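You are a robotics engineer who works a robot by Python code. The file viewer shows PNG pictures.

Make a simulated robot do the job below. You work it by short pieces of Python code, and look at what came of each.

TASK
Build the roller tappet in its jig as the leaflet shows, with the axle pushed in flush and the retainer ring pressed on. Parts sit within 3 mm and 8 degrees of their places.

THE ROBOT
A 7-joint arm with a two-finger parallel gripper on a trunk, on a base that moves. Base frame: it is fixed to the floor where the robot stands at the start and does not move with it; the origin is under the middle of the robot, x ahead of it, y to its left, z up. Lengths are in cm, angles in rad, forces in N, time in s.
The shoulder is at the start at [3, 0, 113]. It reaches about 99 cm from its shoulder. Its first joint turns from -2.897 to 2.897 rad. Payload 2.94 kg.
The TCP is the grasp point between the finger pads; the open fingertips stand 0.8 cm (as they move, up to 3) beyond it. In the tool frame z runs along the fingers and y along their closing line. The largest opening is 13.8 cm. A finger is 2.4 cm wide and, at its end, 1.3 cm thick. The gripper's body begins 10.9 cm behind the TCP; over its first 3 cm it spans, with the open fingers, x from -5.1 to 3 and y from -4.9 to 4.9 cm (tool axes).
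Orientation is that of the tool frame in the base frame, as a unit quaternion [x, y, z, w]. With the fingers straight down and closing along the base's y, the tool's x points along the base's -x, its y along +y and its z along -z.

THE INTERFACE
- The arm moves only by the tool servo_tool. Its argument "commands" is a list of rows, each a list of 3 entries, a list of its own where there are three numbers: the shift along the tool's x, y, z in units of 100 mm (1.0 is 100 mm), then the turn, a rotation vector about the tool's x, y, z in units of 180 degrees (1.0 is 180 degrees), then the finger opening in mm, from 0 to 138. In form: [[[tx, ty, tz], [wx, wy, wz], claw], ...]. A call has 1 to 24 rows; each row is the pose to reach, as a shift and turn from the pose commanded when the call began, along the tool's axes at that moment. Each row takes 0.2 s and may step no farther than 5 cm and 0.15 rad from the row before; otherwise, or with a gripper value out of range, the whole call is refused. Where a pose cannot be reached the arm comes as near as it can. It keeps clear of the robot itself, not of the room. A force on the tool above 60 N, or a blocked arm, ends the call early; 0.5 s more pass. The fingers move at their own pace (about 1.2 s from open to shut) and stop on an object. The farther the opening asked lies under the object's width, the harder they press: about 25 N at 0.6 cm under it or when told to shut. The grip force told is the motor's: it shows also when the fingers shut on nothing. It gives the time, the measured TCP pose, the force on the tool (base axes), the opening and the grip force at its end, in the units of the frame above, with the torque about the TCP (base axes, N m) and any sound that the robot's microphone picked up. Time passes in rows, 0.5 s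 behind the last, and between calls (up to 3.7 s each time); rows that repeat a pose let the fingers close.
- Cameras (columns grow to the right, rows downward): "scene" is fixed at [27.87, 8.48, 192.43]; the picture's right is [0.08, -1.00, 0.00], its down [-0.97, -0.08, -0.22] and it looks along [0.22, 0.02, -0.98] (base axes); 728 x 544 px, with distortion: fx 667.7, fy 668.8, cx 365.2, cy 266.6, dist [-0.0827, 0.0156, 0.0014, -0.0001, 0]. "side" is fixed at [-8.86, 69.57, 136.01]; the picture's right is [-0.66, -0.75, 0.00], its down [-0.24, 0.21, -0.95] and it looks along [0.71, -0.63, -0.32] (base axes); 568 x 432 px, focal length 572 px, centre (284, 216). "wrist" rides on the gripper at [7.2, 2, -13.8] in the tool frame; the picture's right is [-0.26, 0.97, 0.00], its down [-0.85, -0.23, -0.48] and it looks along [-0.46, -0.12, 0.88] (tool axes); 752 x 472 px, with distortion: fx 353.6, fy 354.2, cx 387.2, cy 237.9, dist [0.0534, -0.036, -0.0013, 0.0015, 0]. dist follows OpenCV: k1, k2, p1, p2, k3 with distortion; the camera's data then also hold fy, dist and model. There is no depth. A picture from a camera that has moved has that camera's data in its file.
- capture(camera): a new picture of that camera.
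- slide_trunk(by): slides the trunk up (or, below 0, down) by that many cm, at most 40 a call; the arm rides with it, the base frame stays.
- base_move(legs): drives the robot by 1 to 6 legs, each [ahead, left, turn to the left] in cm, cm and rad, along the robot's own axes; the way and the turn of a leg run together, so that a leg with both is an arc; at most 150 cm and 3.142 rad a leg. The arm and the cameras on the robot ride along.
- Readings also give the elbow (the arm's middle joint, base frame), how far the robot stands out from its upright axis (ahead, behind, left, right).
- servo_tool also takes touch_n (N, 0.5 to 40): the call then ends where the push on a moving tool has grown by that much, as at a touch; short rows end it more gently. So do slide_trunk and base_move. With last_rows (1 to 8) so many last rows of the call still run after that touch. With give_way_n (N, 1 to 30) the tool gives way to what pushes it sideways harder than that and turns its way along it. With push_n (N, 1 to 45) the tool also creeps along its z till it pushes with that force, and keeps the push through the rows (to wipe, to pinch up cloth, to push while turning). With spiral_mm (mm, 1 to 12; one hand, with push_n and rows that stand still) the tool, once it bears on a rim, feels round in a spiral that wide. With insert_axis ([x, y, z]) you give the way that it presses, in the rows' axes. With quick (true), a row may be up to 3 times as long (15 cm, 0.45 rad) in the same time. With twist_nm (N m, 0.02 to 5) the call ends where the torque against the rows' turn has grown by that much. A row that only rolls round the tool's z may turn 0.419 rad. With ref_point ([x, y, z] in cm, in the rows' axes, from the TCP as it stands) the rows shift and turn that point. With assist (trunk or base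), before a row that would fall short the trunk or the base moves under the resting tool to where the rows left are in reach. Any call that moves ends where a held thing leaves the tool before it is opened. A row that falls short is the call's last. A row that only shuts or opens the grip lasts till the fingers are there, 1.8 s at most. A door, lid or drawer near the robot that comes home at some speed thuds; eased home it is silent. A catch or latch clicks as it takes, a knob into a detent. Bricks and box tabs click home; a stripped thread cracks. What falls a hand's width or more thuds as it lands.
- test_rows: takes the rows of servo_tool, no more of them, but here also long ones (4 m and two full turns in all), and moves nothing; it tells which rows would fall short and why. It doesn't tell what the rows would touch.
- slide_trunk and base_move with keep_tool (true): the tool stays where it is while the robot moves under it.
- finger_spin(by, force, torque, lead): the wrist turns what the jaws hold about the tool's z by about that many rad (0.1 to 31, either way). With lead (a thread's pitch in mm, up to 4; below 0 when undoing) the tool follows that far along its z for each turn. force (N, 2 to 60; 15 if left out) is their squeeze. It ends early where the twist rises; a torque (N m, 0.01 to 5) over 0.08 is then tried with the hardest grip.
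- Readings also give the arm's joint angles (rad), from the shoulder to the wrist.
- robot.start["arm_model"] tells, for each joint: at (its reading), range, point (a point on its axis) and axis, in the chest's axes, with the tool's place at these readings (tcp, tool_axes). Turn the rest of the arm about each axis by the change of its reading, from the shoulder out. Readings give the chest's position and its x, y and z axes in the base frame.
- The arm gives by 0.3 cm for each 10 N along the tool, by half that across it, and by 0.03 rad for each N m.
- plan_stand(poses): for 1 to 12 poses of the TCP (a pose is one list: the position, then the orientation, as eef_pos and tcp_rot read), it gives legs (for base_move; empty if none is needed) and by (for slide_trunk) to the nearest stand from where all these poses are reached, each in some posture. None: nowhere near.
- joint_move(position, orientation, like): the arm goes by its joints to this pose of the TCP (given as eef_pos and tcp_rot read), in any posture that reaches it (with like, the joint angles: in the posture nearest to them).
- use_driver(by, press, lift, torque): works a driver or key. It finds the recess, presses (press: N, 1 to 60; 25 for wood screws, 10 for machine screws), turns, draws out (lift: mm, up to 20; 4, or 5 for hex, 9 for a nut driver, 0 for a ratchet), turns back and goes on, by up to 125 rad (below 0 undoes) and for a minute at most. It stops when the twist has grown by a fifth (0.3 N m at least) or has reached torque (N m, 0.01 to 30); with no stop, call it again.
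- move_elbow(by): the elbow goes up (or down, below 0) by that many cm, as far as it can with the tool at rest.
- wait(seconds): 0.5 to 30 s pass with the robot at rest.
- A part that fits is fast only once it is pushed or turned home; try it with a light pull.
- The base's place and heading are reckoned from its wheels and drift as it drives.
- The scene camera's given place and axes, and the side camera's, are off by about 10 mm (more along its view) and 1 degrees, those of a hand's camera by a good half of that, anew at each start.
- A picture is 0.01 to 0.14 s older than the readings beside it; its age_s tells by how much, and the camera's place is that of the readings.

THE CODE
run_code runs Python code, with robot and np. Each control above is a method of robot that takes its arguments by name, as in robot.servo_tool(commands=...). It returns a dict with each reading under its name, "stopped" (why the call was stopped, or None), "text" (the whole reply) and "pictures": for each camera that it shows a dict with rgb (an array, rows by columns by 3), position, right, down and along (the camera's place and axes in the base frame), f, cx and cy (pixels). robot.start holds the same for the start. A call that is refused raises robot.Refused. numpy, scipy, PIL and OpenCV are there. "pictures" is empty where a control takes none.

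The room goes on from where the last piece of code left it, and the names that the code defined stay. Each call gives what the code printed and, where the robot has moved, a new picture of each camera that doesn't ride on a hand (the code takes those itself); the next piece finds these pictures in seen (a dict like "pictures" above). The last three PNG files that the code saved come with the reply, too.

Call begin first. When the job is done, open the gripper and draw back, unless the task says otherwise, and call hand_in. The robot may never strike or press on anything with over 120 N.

Request:
begin()

```text
The code runs in /workdir/runs/start0.
time_s: 0.0
eef_pos: [37.86, -21.02, 122.13]
tcp_rot: [0.0, 1.0, 0.0, 0.0]
contact_force: [0.9, -0.4, -0.5]
moment: [0.06, -0.01, 0.01]
width: 13.81
grasp_force: 0.1
joint angles: [0.138, 0.063, -0.429, 1.595, 0.026, 1.489, -0.569]
elbow: [7.87, -2.52, 148.62]
trunk travel left (down, up): [-35.0, 10.4]
robot x, y, heading: [-0.13, -0.37, -0.005]
stands out: [42.9, 28.3, 28.3, 30.3]
chest position: [0.06, 0.05, 113.02]
chest axes: [[1.0, 0.0, 0.0], [0.0, 1.0, 0.0], [0.0, 0.0, 1.0]]
at 0 s; pictures: scene, side
```

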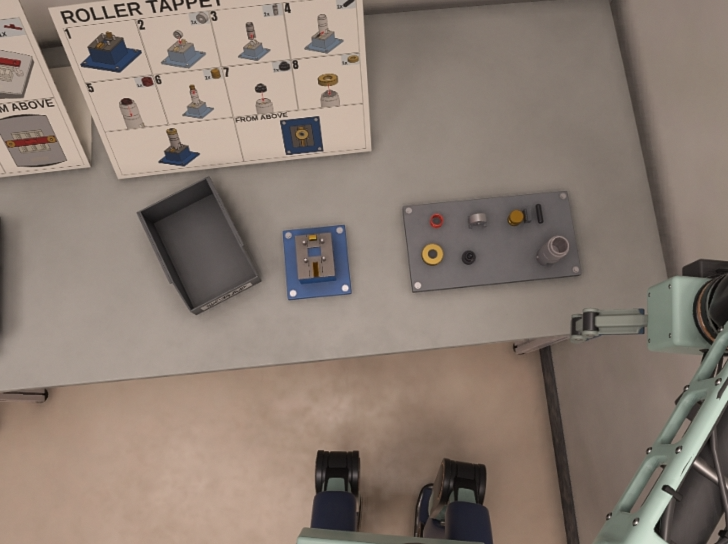

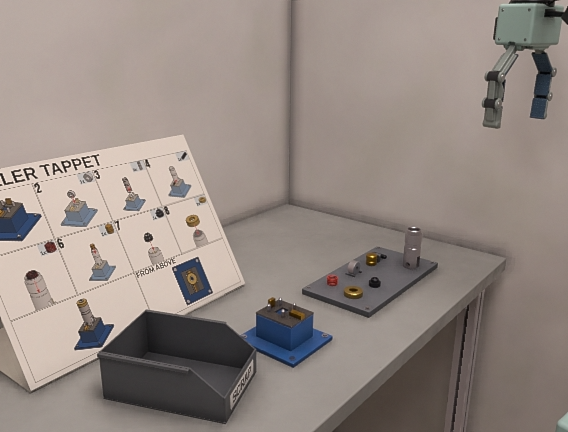

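```python
import numpy as np, cv2
from PIL import Image
print(robot.start.keys())
print(robot.start['arm_model'])
for k,v in robot.start['pictures'].items():
    print(k,{a:(b if a!='rgb' else b.shape) for a,b in v.items()})
p=robot.start['pictures']['scene']['rgb']
Image.fromarray(p[0:190,40:390]).resize((1400,760),Image.LANCZOS).save('a.png')
Image.fromarray(p[170:320,260:600]).resize((1360,600),Image.LANCZOS).save('b.png')
w=robot.capture(camera='wrist')
print(w.keys())
Image.fromarray(w['pictures']['wrist']['rgb']).save('c.png')
print({a:(b if a!='rgb' else b.shape) for a,b in w['pictures']['wrist'].items()})
```

```text
dict_keys(['stopped', 'text', 'time_s', 'eef_pos', 'tcp_rot', 'contact_force', 'moment', 'width', 'grasp_force', 'joint angles', 'elbow', 'trunk travel left (down, up)', 'robot x, y, heading', 'stands out', 'chest position', 'chest axes', 'pictures', 'arm_model'])
{'at': [0.1384, 0.06301, -0.42953, 1.59558, 0.02635, 1.48877, -0.56933], 'range': [[-2.86234, 2.86234], [-1.46608, 2.05949], [-2.56563, 2.56563], [0.03491, 2.56563], [-2.86234, 2.86234], [-2.00713, 2.00713], [-3.00197, 3.00197]], 'point': [[3.0, 0.0, -14.0], [3.0, 0.0, 0.0], [3.67, -0.09, 10.78], [8.12, -2.15, 35.73], [17.81, -8.24, 38.22], [37.79, -21.03, 36.27], [37.79, -21.03, 29.27]], 'axis': [[0.0, 0.0, -1.0], [0.1379, 0.9904, 0.0], [0.0623, -0.0087, 0.998], [0.537, 0.8432, -0.0262], [0.8395, -0.5372, -0.082], [0.539, 0.8423, 0.0001], [0.0, 0.0001, -1.0]], 'slides': [False, False, False, False, False, False, False], 'tcp': [37.79, -21.03, 9.07], 'tool_axes': [[-1.0, 0.0, 0.0], [0.0, 1.0, 0.0001], [0.0, 0.0001, -1.0]]}
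scene {'position': array([ 27.87,   8.48, 192.43]), 'right': array([ 0.0829, -0.9966,  0.    ]), 'down': array([-0.9728, -0.0809, -0.217 ]), 'along': array([ 0.2163,  0.018 , -0.9762]), 'f': 667.7, 'cx': 365.2, 'cy': 266.6, 'fy': 668.8, 'dist': array([-0.0827,  0.0156,  0.0014, -0.0001,  0.    ]), 'model': 'radial', 'age_s': 0.033, 'rgb': (544, 728, 3)}
wrist {'position': array([ 30.56, -19.06, 135.9 ]), 'right': array([ 0.2628,  0.9649, -0.    ]), 'down': array([ 0.8486, -0.2312,  0.4759]), 'along': array([ 0.4591, -0.1251, -0.8795]), 'f': 353.6, 'cx': 387.2, 'cy': 237.9, 'fy': 354.2, 'dist': array([ 0.0534, -0.036 , -0.0013,  0.0015,  0.    ]), 'model': 'radial', 'age_s': 0.042, 'rgb': (472, 752, 3)}
side {'position': array([ -8.86,  69.57, 136.01]), 'right': array([-0.6629, -0.7488,  0.    ]), 'down': array([-0.2397,  0.2122, -0.9474]), 'along': array([ 0.7093, -0.628 , -0.3202]), 'f': 572.3, 'cx': 284.0, 'cy': 216.0, 'age_s': 0.024, 'rgb': (432, 568, 3)}
dict_keys(['stopped', 'text', 'taken', 'pictures'])
{'position': array([ 30.56, -19.06, 135.9 ]), 'right': array([ 0.2628,  0.9649, -0.    ]), 'down': array([ 0.8486, -0.2312,  0.4759]), 'along': array([ 0.4591, -0.1251, -0.8795]), 'f': 353.6, 'cx': 387.2, 'cy': 237.9, 'fy': 354.2, 'dist': array([ 0.0534, -0.036 , -0.0013,  0.0015,  0.    ]), 'model': 'radial', 'age_s': 0.042, 'rgb': (472, 752, 3)}
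at 0 s; pictures: a.png, b.png, c.png
```

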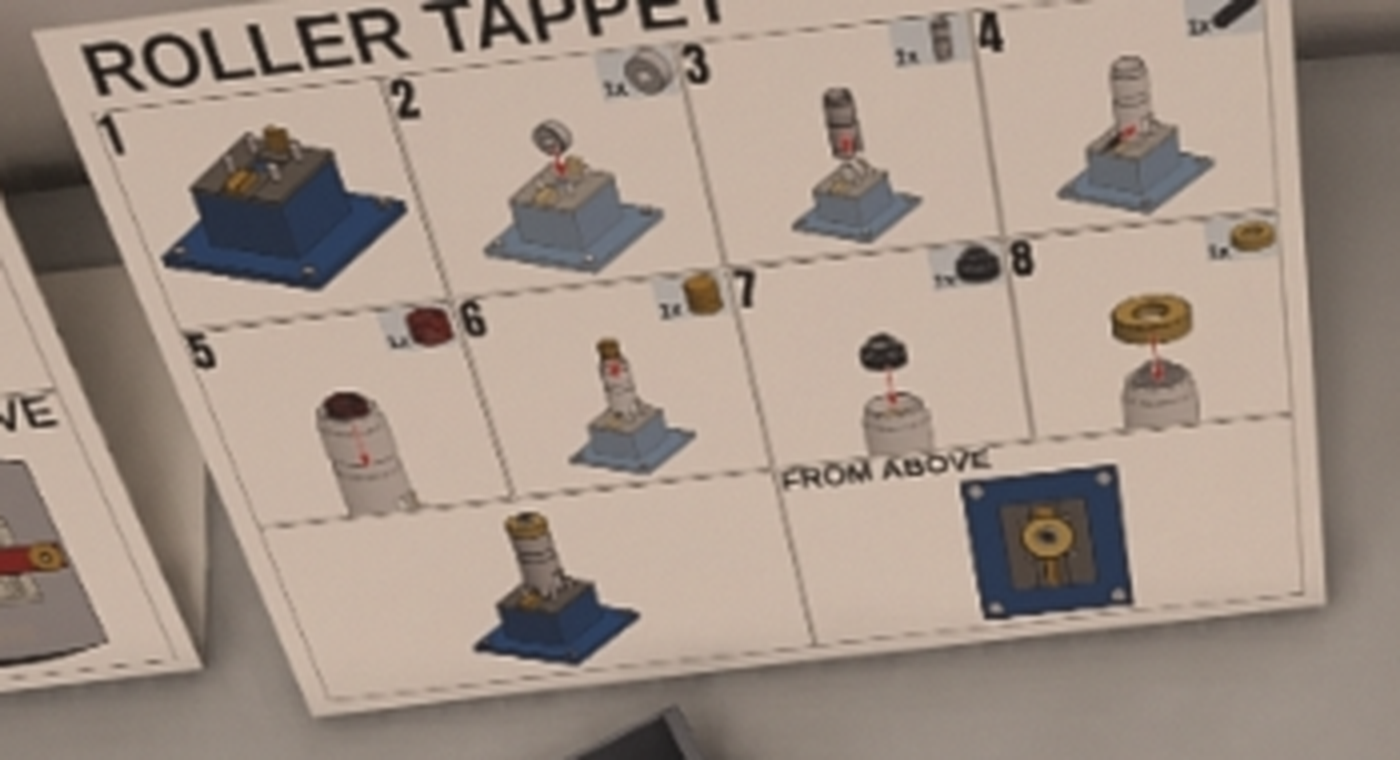

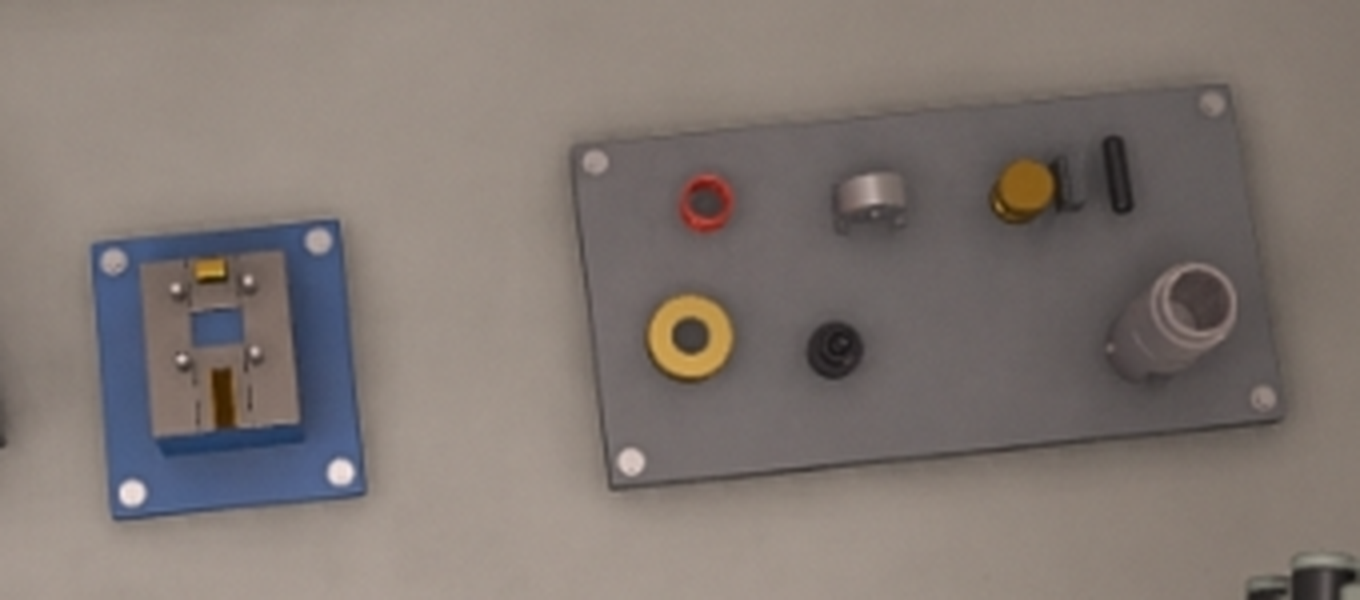

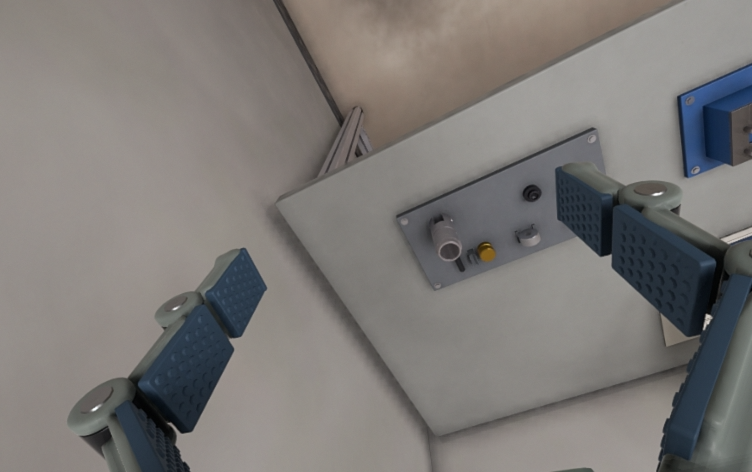

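```python
from scipy.spatial.transform import Rotation as Rot
import time
def K(c): return np.array([[c['f'],0,c['cx']],[0,c.get('fy',c['f']),c['cy']],[0,0,1.]])
def D(c): return np.array(c.get('dist',np.zeros(5)),float)
def Rc(c): return np.array([c['right'],c['down'],c['along']],float).T
def ray(c,uv):
    n=cv2.undistortPointsIter(np.array([[uv]],float),K(c),D(c),None,None,(3,50,1e-10))[0,0]
    d=Rc(c)@np.array([n[0],n[1],1.]); return np.array(c['position'],float),d/np.linalg.norm(d)
def proj(c,P):
    P=np.atleast_2d(np.array(P,float)); q=(P-np.array(c['position']))@Rc(c)
    return cv2.projectPoints(q,np.zeros(3),np.zeros(3),K(c),D(c))[0][:,0]
def onz(c,uv,z):
    o,d=ray(c,uv); return o+d*(z-o[2])/d[2]
def tri(obs):
    A=np.zeros((3,3));b=np.zeros(3)
    for c,uv in obs:
        o,d=ray(c,uv);M=np.eye(3)-np.outer(d,d);A+=M;b+=M@o
    P=np.linalg.solve(A,b)
    return P,[np.round(proj(c,P)[0]-uv,1) for c,uv in obs]
np.set_printoptions(precision=3,suppress=True,linewidth=150)
S=robot.start['pictures']; sc,sd,wr=S['scene'],S['side'],S['wrist']
print('body top',tri([(sc,(559,245)),(sd,(413.5,229)),(wr,(450,251))]))
print('plunger',tri([(sc,(516.5,216)),(sd,(372,256)),(wr,(488,254))]))
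print('tray corner',tri([(sc,(575.5,269.5)),(wr,(404,222))]))
print('tray corner',tri([(sc,(417.5,285.5)),(wr,(591,139))]))
print('jig',tri([(sc,(293,293)),(sd,(293,360))]))
print('ring',tri([(sc,(432.5,254)),(sd,(353.5,291.5))]))
print('leaflet',tri([(sc,(371,151)),(sd,(245,285))]),tri([(sc,(119,179)),(sd,(31,391))]))
Image.fromarray(sd['rgb'][200:400,200:460]).resize((1300,1000),Image.LANCZOS).save('a.png')
Image.fromarray(sd['rgb'][130:400,0:260]).resize((1040,1080),Image.LANCZOS).save('b.png')
```

```text
body top (array([ 53.537, -17.848,  98.437]), [array([0.4, 4.9]), array([-5.5, -2.2]), array([-3.9, -1.7])])
plunger (array([ 59.181, -12.617,  92.551]), [array([-0.2,  5.3]), array([-5.3, -2.7]), array([-4. , -0.8])])
tray corner (array([ 52.717, -22.676,  90.14 ]), [array([-0.8,  0.7]), array([-0.6,  1. ])])
tray corner (array([47.544,  2.195, 91.376]), [array([-1. ,  2.6]), array([-0.7,  3.6])])
jig (array([45.042, 20.903, 89.406]), [array([2.3, 3.3]), array([-4.1, -1.1])])
ring (array([52.656, -0.442, 90.722]), [array([2.6, 4.2]), array([-4.2, -0.9])])
leaflet (array([69.695, 10.619, 89.421]), [array([2.3, 3.1]), array([-3.2, -1. ])]) (array([61.978, 51.944, 89.572]), [array([0.4, 0.3]), array([-0.6, -0.2])])
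at 0 s; pictures: a.png, b.png
```

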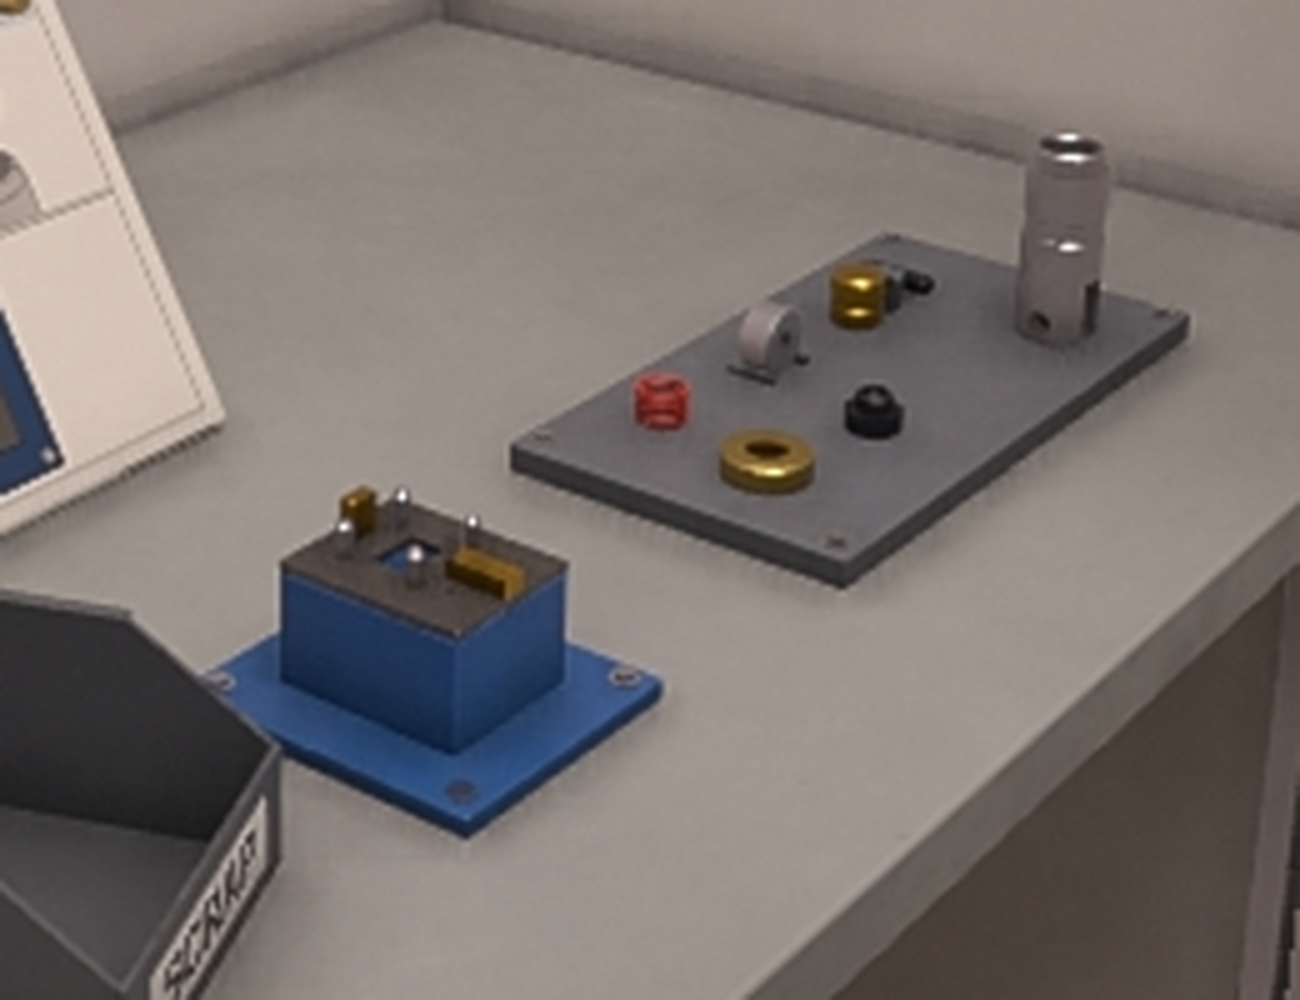

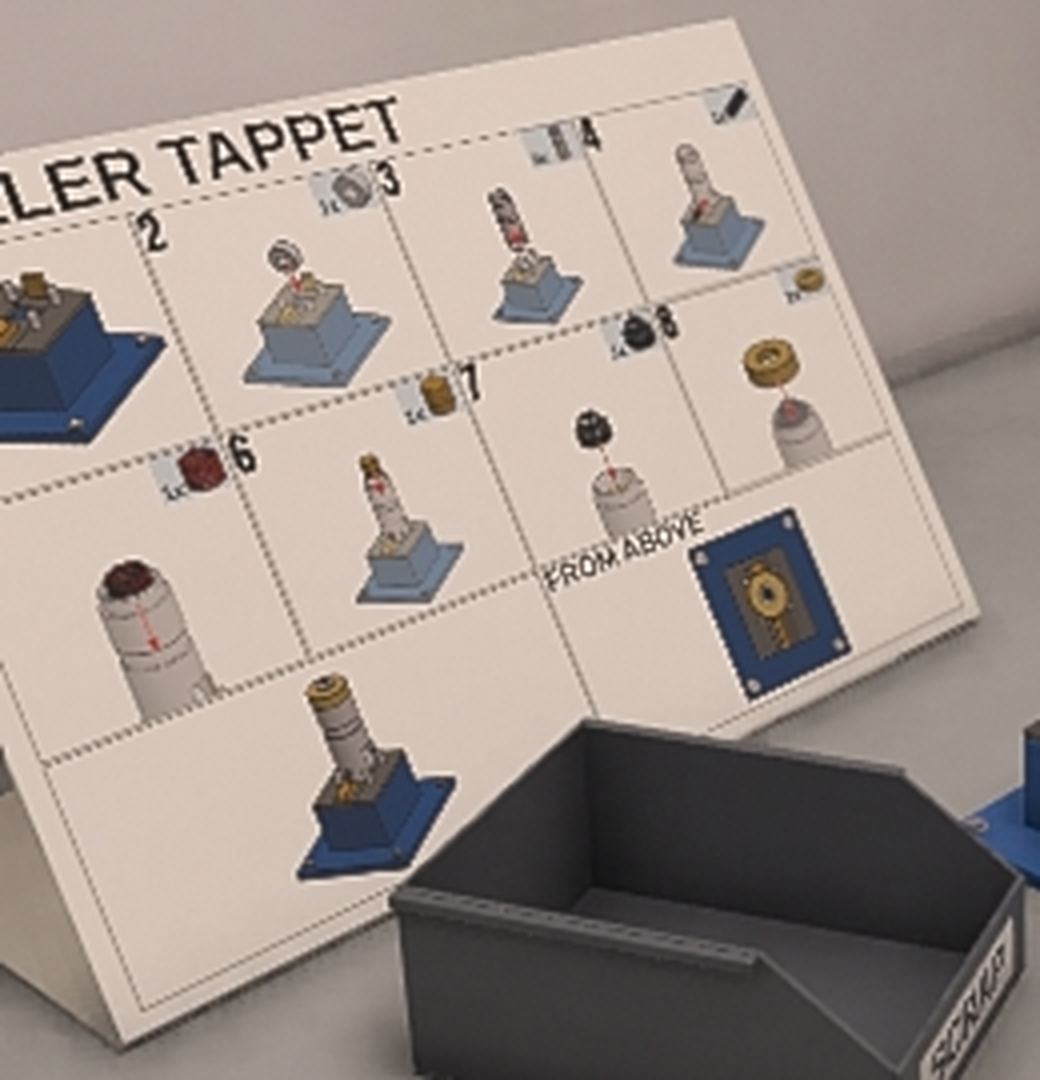

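```python
print(tri([(sc,(234.5,114)),(sd,(135,273))]))
print(tri([(sc,(136,20)),(sd,(33,183))]))
print(tri([(sc,(329,80)),(sd,(193,221))]))
print(tri([(sc,(211,10)),(sd,(93,171))]))
ST={'last':robot.start,'w':138}
def upd(r):
    if r.get('eef_pos') is not None: ST['last']=r
    return r
def pose():
    r=ST['last']; return np.array(r['eef_pos'],float),Rot.from_quat(r['tcp_rot']).as_matrix()
def Rdown(yaw_deg,pitch_deg=0,roll_deg=0):
    # pitch>0: fingers point forward (+x of yawed frame)
    return (Rot.from_euler('z',yaw_deg,degrees=True)*Rot.from_euler('y',-pitch_deg,degrees=True)*Rot.from_euler('x',roll_deg,degrees=True)).as_matrix()@np.diag([-1.,1,-1])
def brief(r):
    print('t',r.get('time_s'),'pos',r.get('eef_pos'),'F',r.get('contact_force'),'M',r.get('moment'),'w',r.get('width'),'g',r.get('grasp_force'),'stop',r.get('stopped'))
    known=('time_s','eef_pos','tcp_rot','contact_force','moment','width','grasp_force','joint angles','elbow','trunk travel','robot x','stands out','chest')
    for l in r['text'].split('\n'):
        if not l.startswith(known): print('   |',l)
def rows_to(p,R,w,step=4.0,astep=0.12,hold=0):
    p0,R0=pose()
    d=R0.T@(np.array(p,float)-p0); rv=Rot.from_matrix(R0.T@R).as_rotvec()
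    n=int(max(1,np.ceil(np.linalg.norm(d)/step),np.ceil(np.linalg.norm(rv)/astep)))
    rows=[[list(map(float,d*k/n/10)),list(map(float,rv*k/n/np.pi)),float(w)] for k in range(1,n+1)]
    return rows+[rows[-1]]*hold
def go(p,R=None,w=None,step=4.0,astep=0.12,hold=1,quiet=False,**kw):
    if R is None: R=pose()[1]
    if w is None: w=ST['w']
    ST['w']=w
    for it in range(6):
        rows=rows_to(p,R,w,step,astep,hold)
        more=len(rows)>24
        r=upd(robot.servo_tool(commands=rows[:24],**kw))
        if r['stopped'] or not more: break
    if not quiet or r['stopped']: brief(r)
    return r
def test(p,R):
    r=robot.test_rows(commands=rows_to(p,R,ST['w'],step=10,astep=0.3)[:24]); print(r['text']); return r
PICS={}
def cap(name,cam='wrist'):
    c=robot.capture(camera=cam)['pictures'][cam]; c=dict(c); c['tcp']=pose(); PICS[name]=c; return c
def show(c,fn,box=None,s=2,flip=False):
    a=c['rgb']
    if box is not None: a=a[box[1]:box[3],box[0]:box[2]]
    if flip: a=a[::-1,::-1]
    Image.fromarray(np.ascontiguousarray(a)).resize((int(a.shape[1]*s),int(a.shape[0]*s)),Image.LANCZOS).save(fn)
test([55,28,122],Rdown(10,15))
```

```text
(array([70.734, 31.862, 97.912]), [array([2.4, 2.5]), array([-3. , -1.1])])
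(array([ 76.563,  43.405, 113.718]), [array([0.8, 0.7]), array([-0.8, -0.4])])
(array([ 75.325,  17.522, 102.265]), [array([2. , 2.4]), array([-2.3, -0.9])])
(array([ 78.758,  33.378, 113.501]), [array([1.5, 1.4]), array([-1.6, -0.7])])
every row is in reach
at 0 s; pictures: scene, side
```

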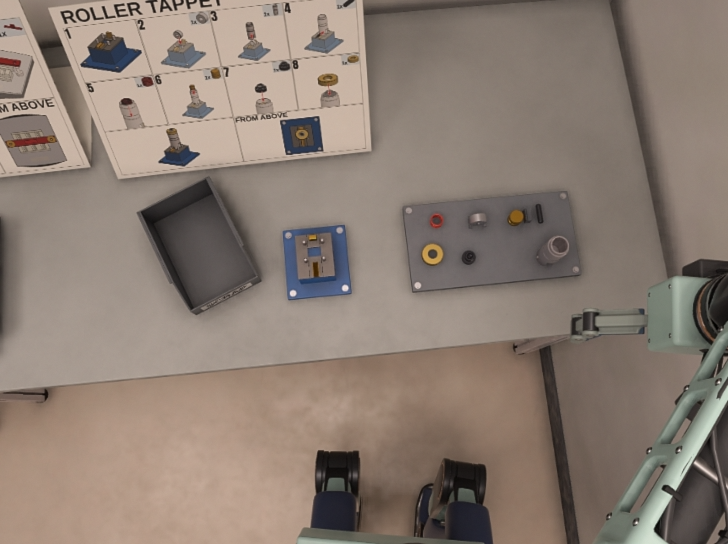

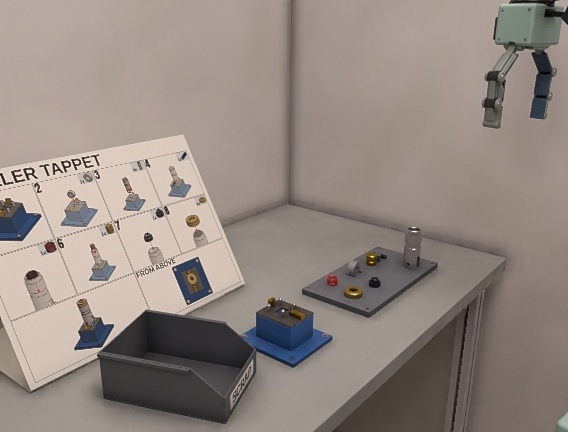

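```python
def T(u,v,z,a=10):
    a=np.radians(a); return np.array([u*np.cos(a)-v*np.sin(a),u*np.sin(a)+v*np.cos(a),z])
go([50,15,122],Rdown(10,15))
test(T(68,21,111),Rdown(20,33))
go(T(68,21,111),Rdown(20,33))
c=cap('leaf1'); show(c,'a.png',s=2,flip=True)
print(ST['last']['joint angles'])
```

```text
t 2.7 pos [50.01, 14.96, 121.91] F [0.1, 0.4, 0.0] M [0.02, 0.01, 0.0] w 13.81 g 0.2 stop None
   | joints allow a turn about the tool's z of: [2.793, -3.142]
every row is in reach
t 4.8 pos [63.11, 32.43, 111.05] F [0.7, -0.2, -0.3] M [0.01, -0.01, -0.02] w 13.81 g 0.0 stop None
   | joints allow a turn about the tool's z of: [3.491, -3.84]
[-0.487, 0.49, 0.068, 1.443, -0.225, 0.653, 0.332]
at 5 s; pictures: scene, side, a.png
```

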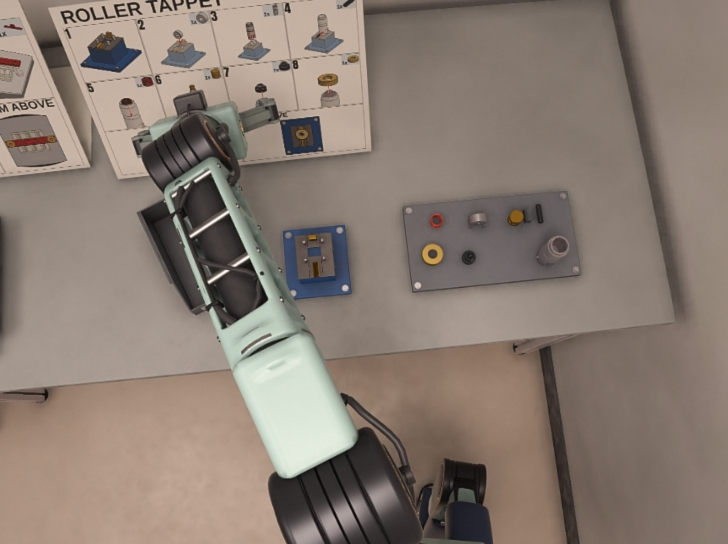

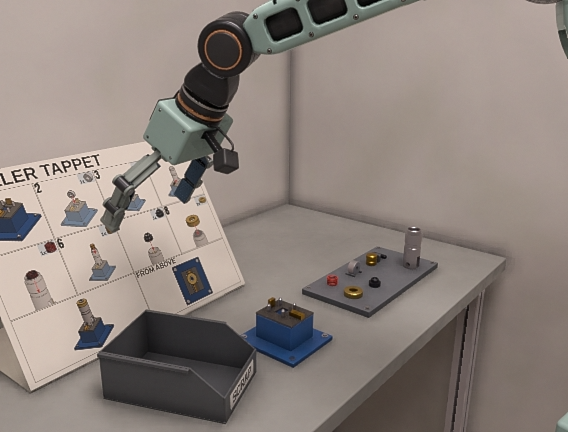

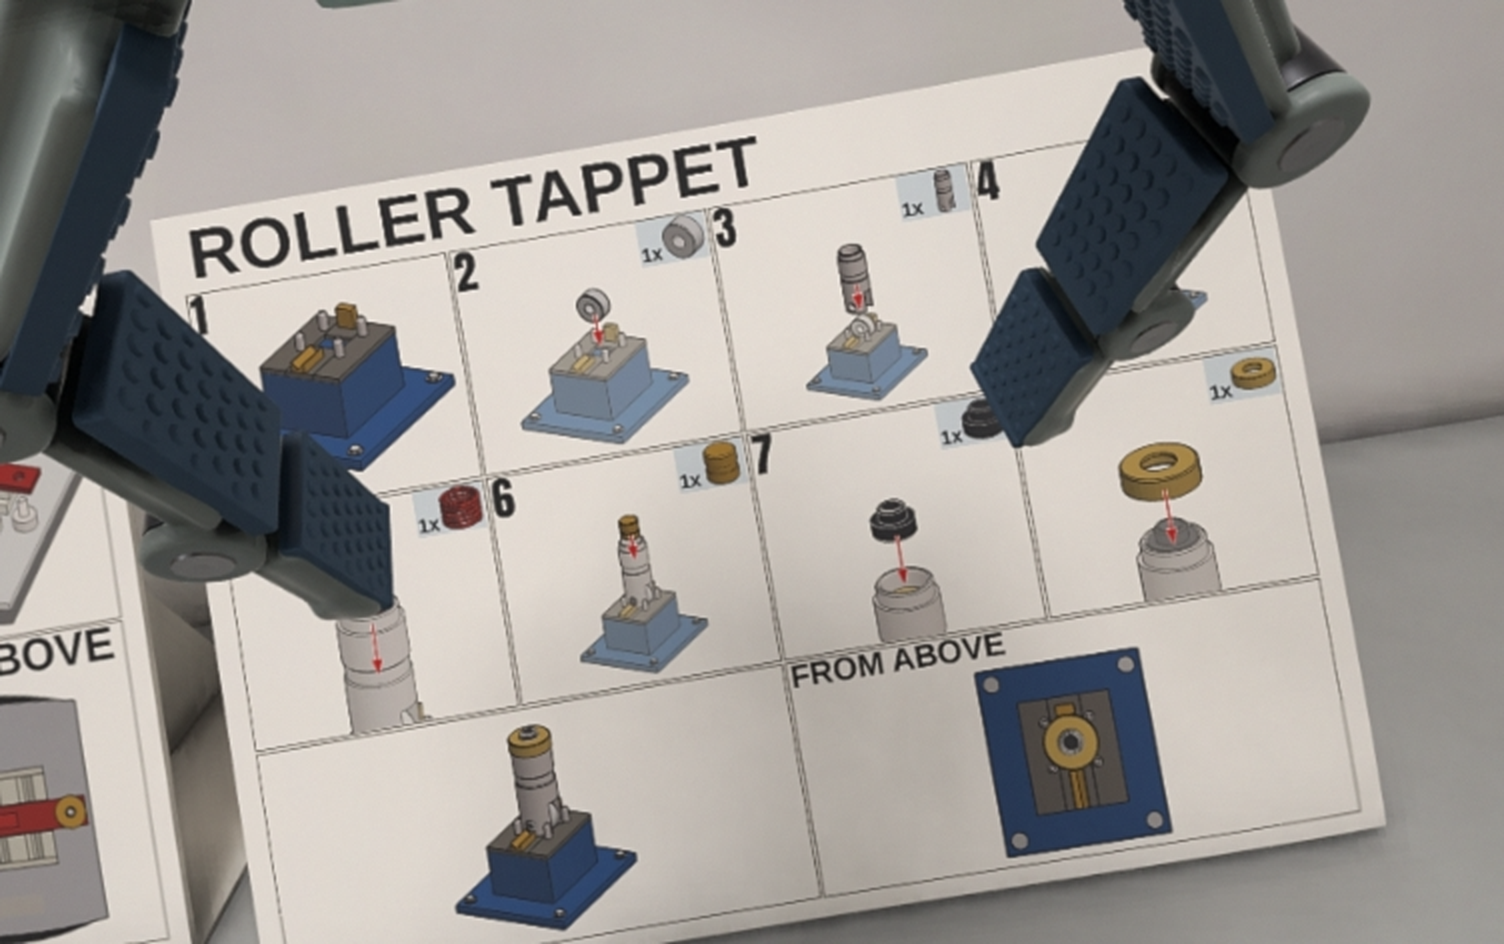

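```python
go(T(73.5,9,113),Rdown(20,36))
c=cap('leaf2'); show(c,'a.png',box=(150,80,600,420),s=3.3,flip=True)
go(T(70.5,29,107),Rdown(20,36))
c=cap('leaf3'); show(c,'b.png',box=(150,40,600,380),s=3.3,flip=True)
```

```text
t 6.3 pos [70.97, 21.71, 113.14] F [-0.1, 0.8, 0.2] M [-0.01, 0.0, 0.02] w 13.81 g 0.0 stop None
   | joints allow a turn about the tool's z of: [3.665, -3.491]
t 7.9 pos [64.25, 40.87, 106.75] F [-0.3, -0.4, 0.6] M [0.0, -0.01, -0.03] w 13.81 g 0.1 stop None
   | joints allow a turn about the tool's z of: [3.316, -3.84]
at 8 s; pictures: scene, side, a.png, b.png
```

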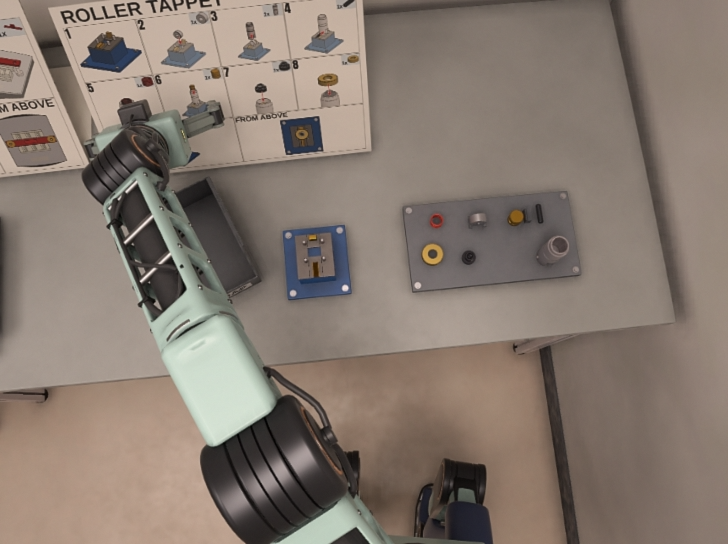

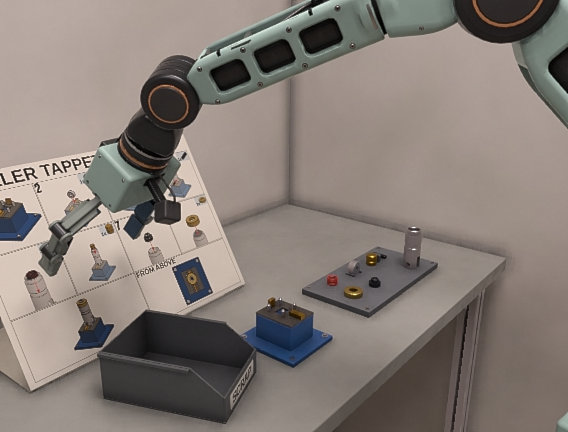

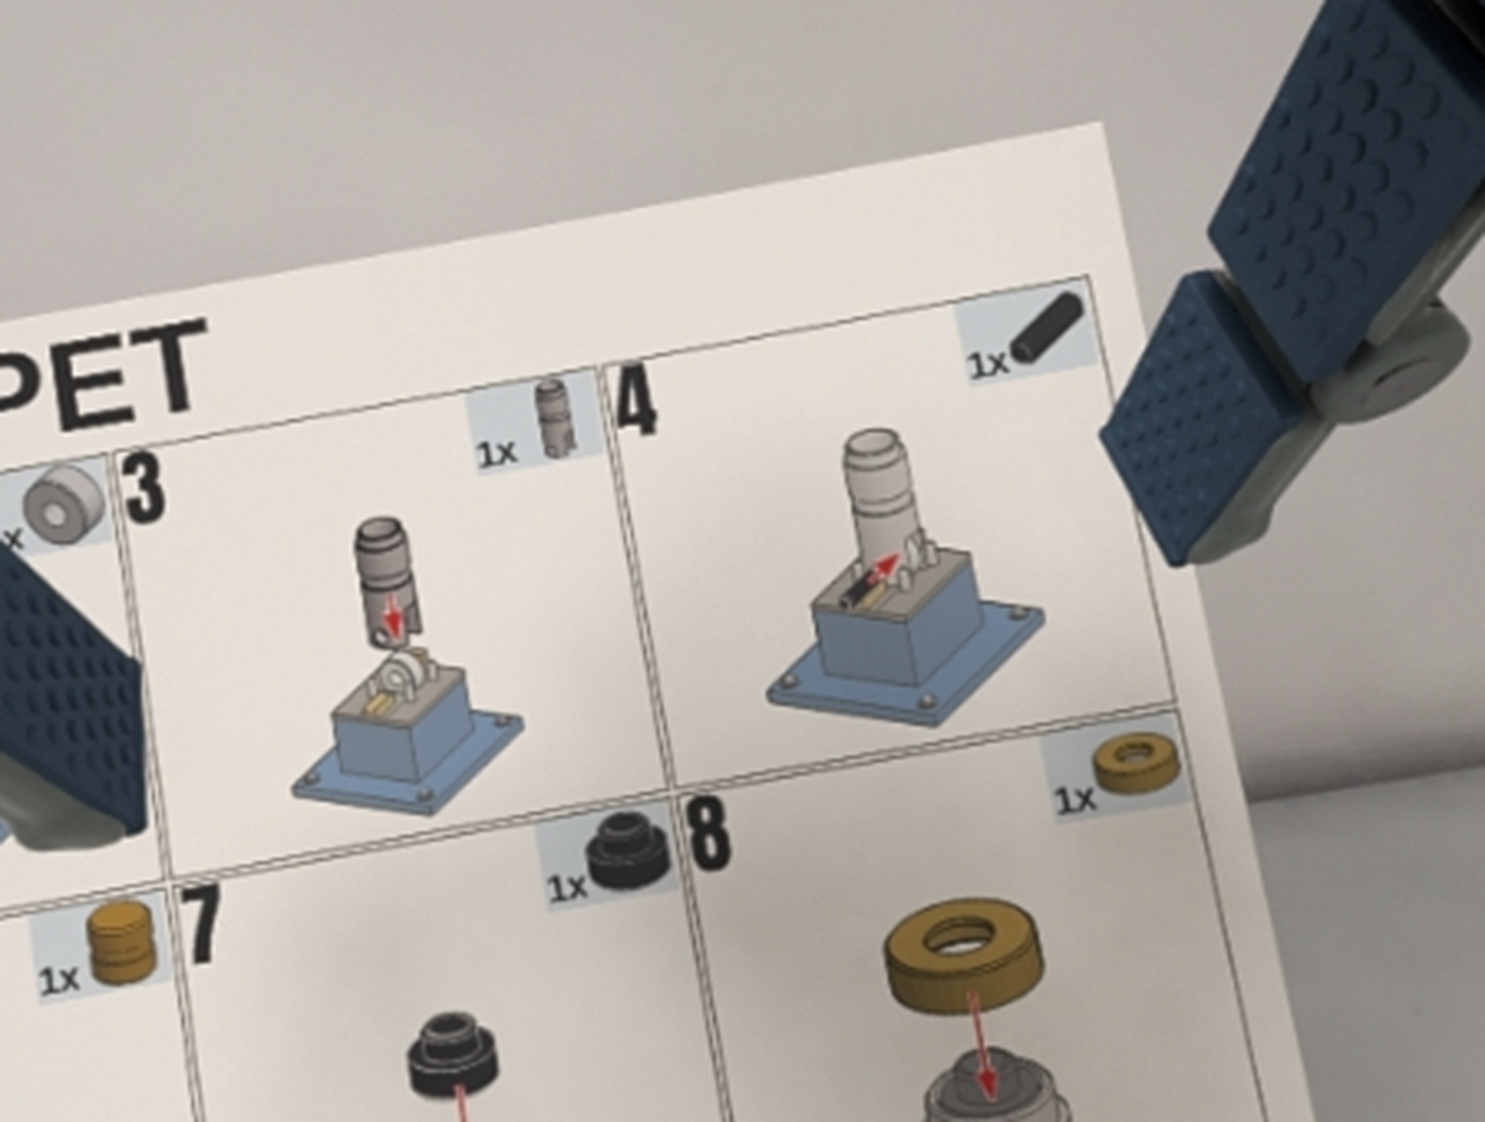

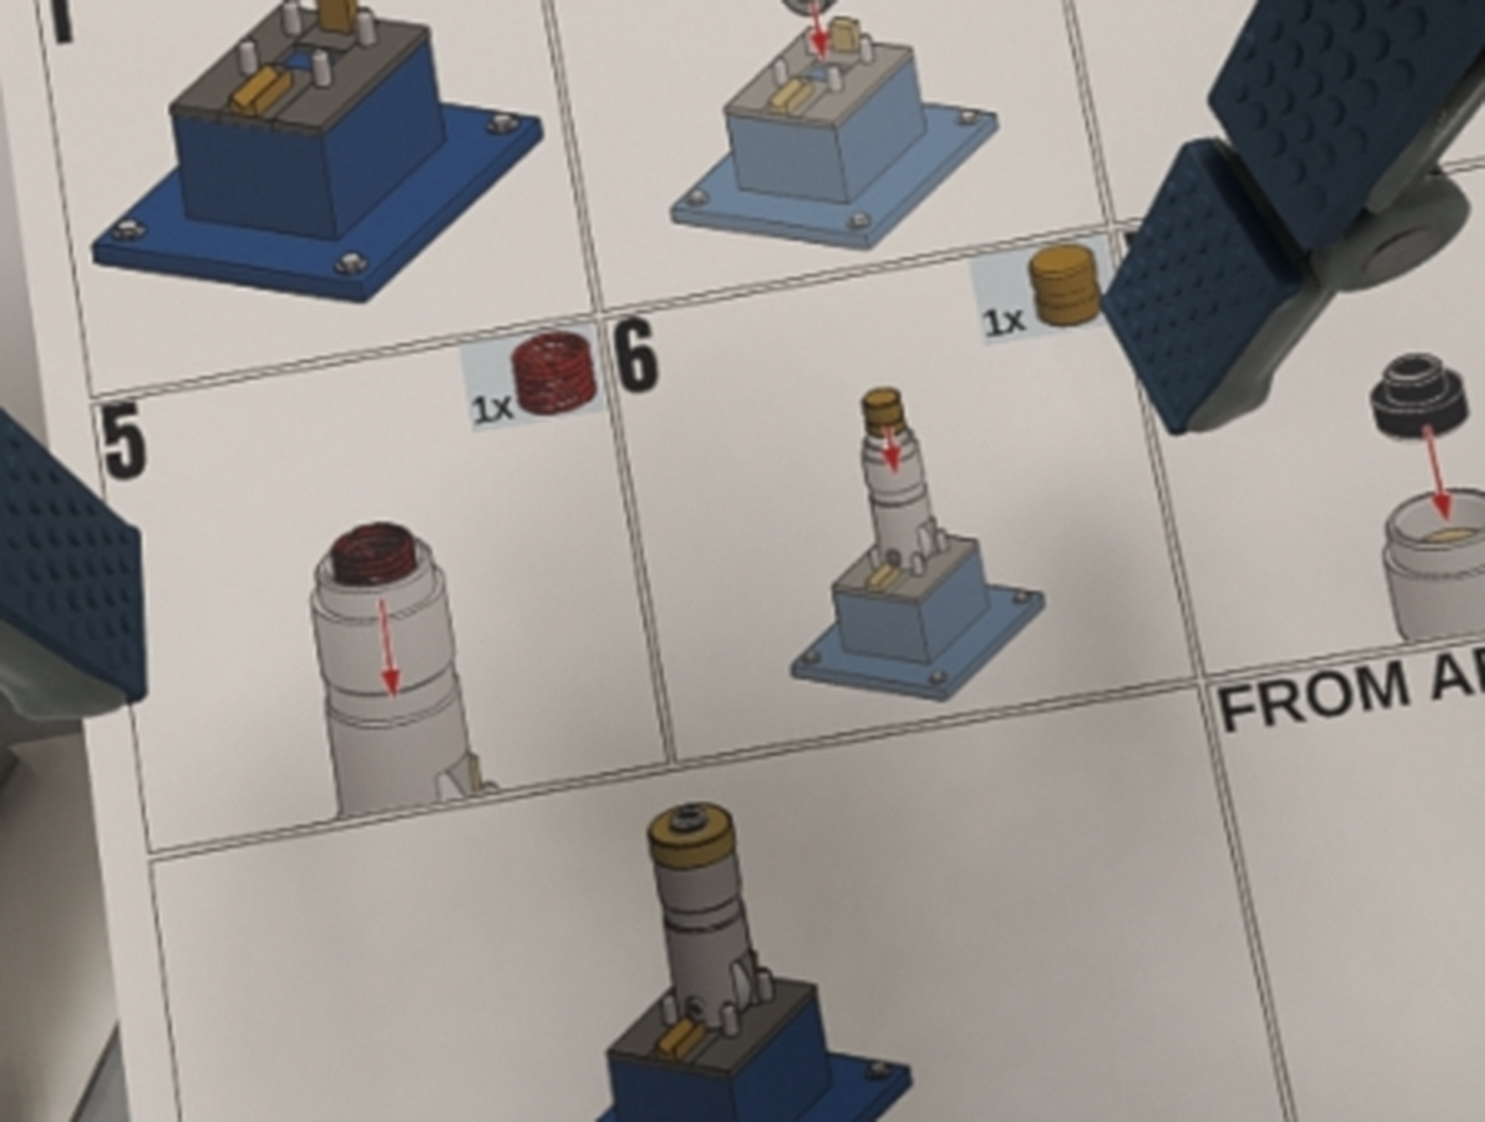

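```python
go([55,25,115],Rdown(10,10),quiet=True)
views={'j0':([50,16,101],Rdown(10,0)),'j1':([48,16,102],Rdown(25,-25)),'j2':([50,16,103],Rdown(70,0)),'j3':([50,16,103],Rdown(-50,0)),'j4':([50,14,110],Rdown(10,-10))}
for k,(p,R) in views.items():
    r=go(p,R,hold=2); cap(k); print(r['joint angles'])
show(PICS['j0'],'a.png'); show(PICS['j1'],'b.png'); show(PICS['j2'],'c.png')
```

```text
t 11.5 pos [50.07, 15.93, 101.08] F [-0.5, -0.8, 0.2] M [0.01, -0.01, -0.02] w 13.81 g 0.0 stop None
   | mean force: [0.16, -0.19, -0.3]
   | joints allow a turn about the tool's z of: [3.665, -4.014]
[-0.311, 0.433, 0.021, 1.703, -0.01, 1.004, 0.162]
t 13.0 pos [47.79, 16.02, 102.12] F [-0.2, -0.2, 0.0] M [0.02, 0.0, 0.02] w 13.81 g 0.1 stop None
   | mean force: [-0.2, 0.08, 0.14]
   | joints allow a turn about the tool's z of: [3.84, -3.491]
[-0.323, 0.71, 0.066, 1.29, -0.07, 1.587, -0.035]
t 15.2 pos [50.17, 16.07, 102.94] F [0.7, -0.6, 0.5] M [0.01, 0.0, -0.02] w 13.81 g 0.1 stop None
   | mean force: [0.33, 0.16, -0.14]
   | joints allow a turn about the tool's z of: [4.712, -2.967]
[-0.129, 0.426, 0.253, 1.674, -0.112, 1.058, -0.815]
t 19.3 pos [50.0, 15.89, 103.01] F [0.2, -0.1, -0.3] M [-0.01, -0.02, -0.02] w 13.81 g 0.0 stop None
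   | mean force: [0.11, 0.44, 0.03]
   | joints allow a turn about the tool's z of: [2.618, -5.061]
[-0.438, 0.414, -0.145, 1.682, 0.066, 1.049, 1.152]
t 21.9 pos [49.93, 14.23, 109.91] F [0.4, -0.2, 0.2] M [0.02, 0.02, 0.0] w 13.81 g 0.0 stop None
   | mean force: [0.13, -0.17, 0.12]
   | joints allow a turn about the tool's z of: [3.142, -3.84]
[-0.25, 0.468, 0.047, 1.398, -0.003, 1.452, 0.119]
at 22 s; pictures: scene, side, a.png, b.png, c.png
```

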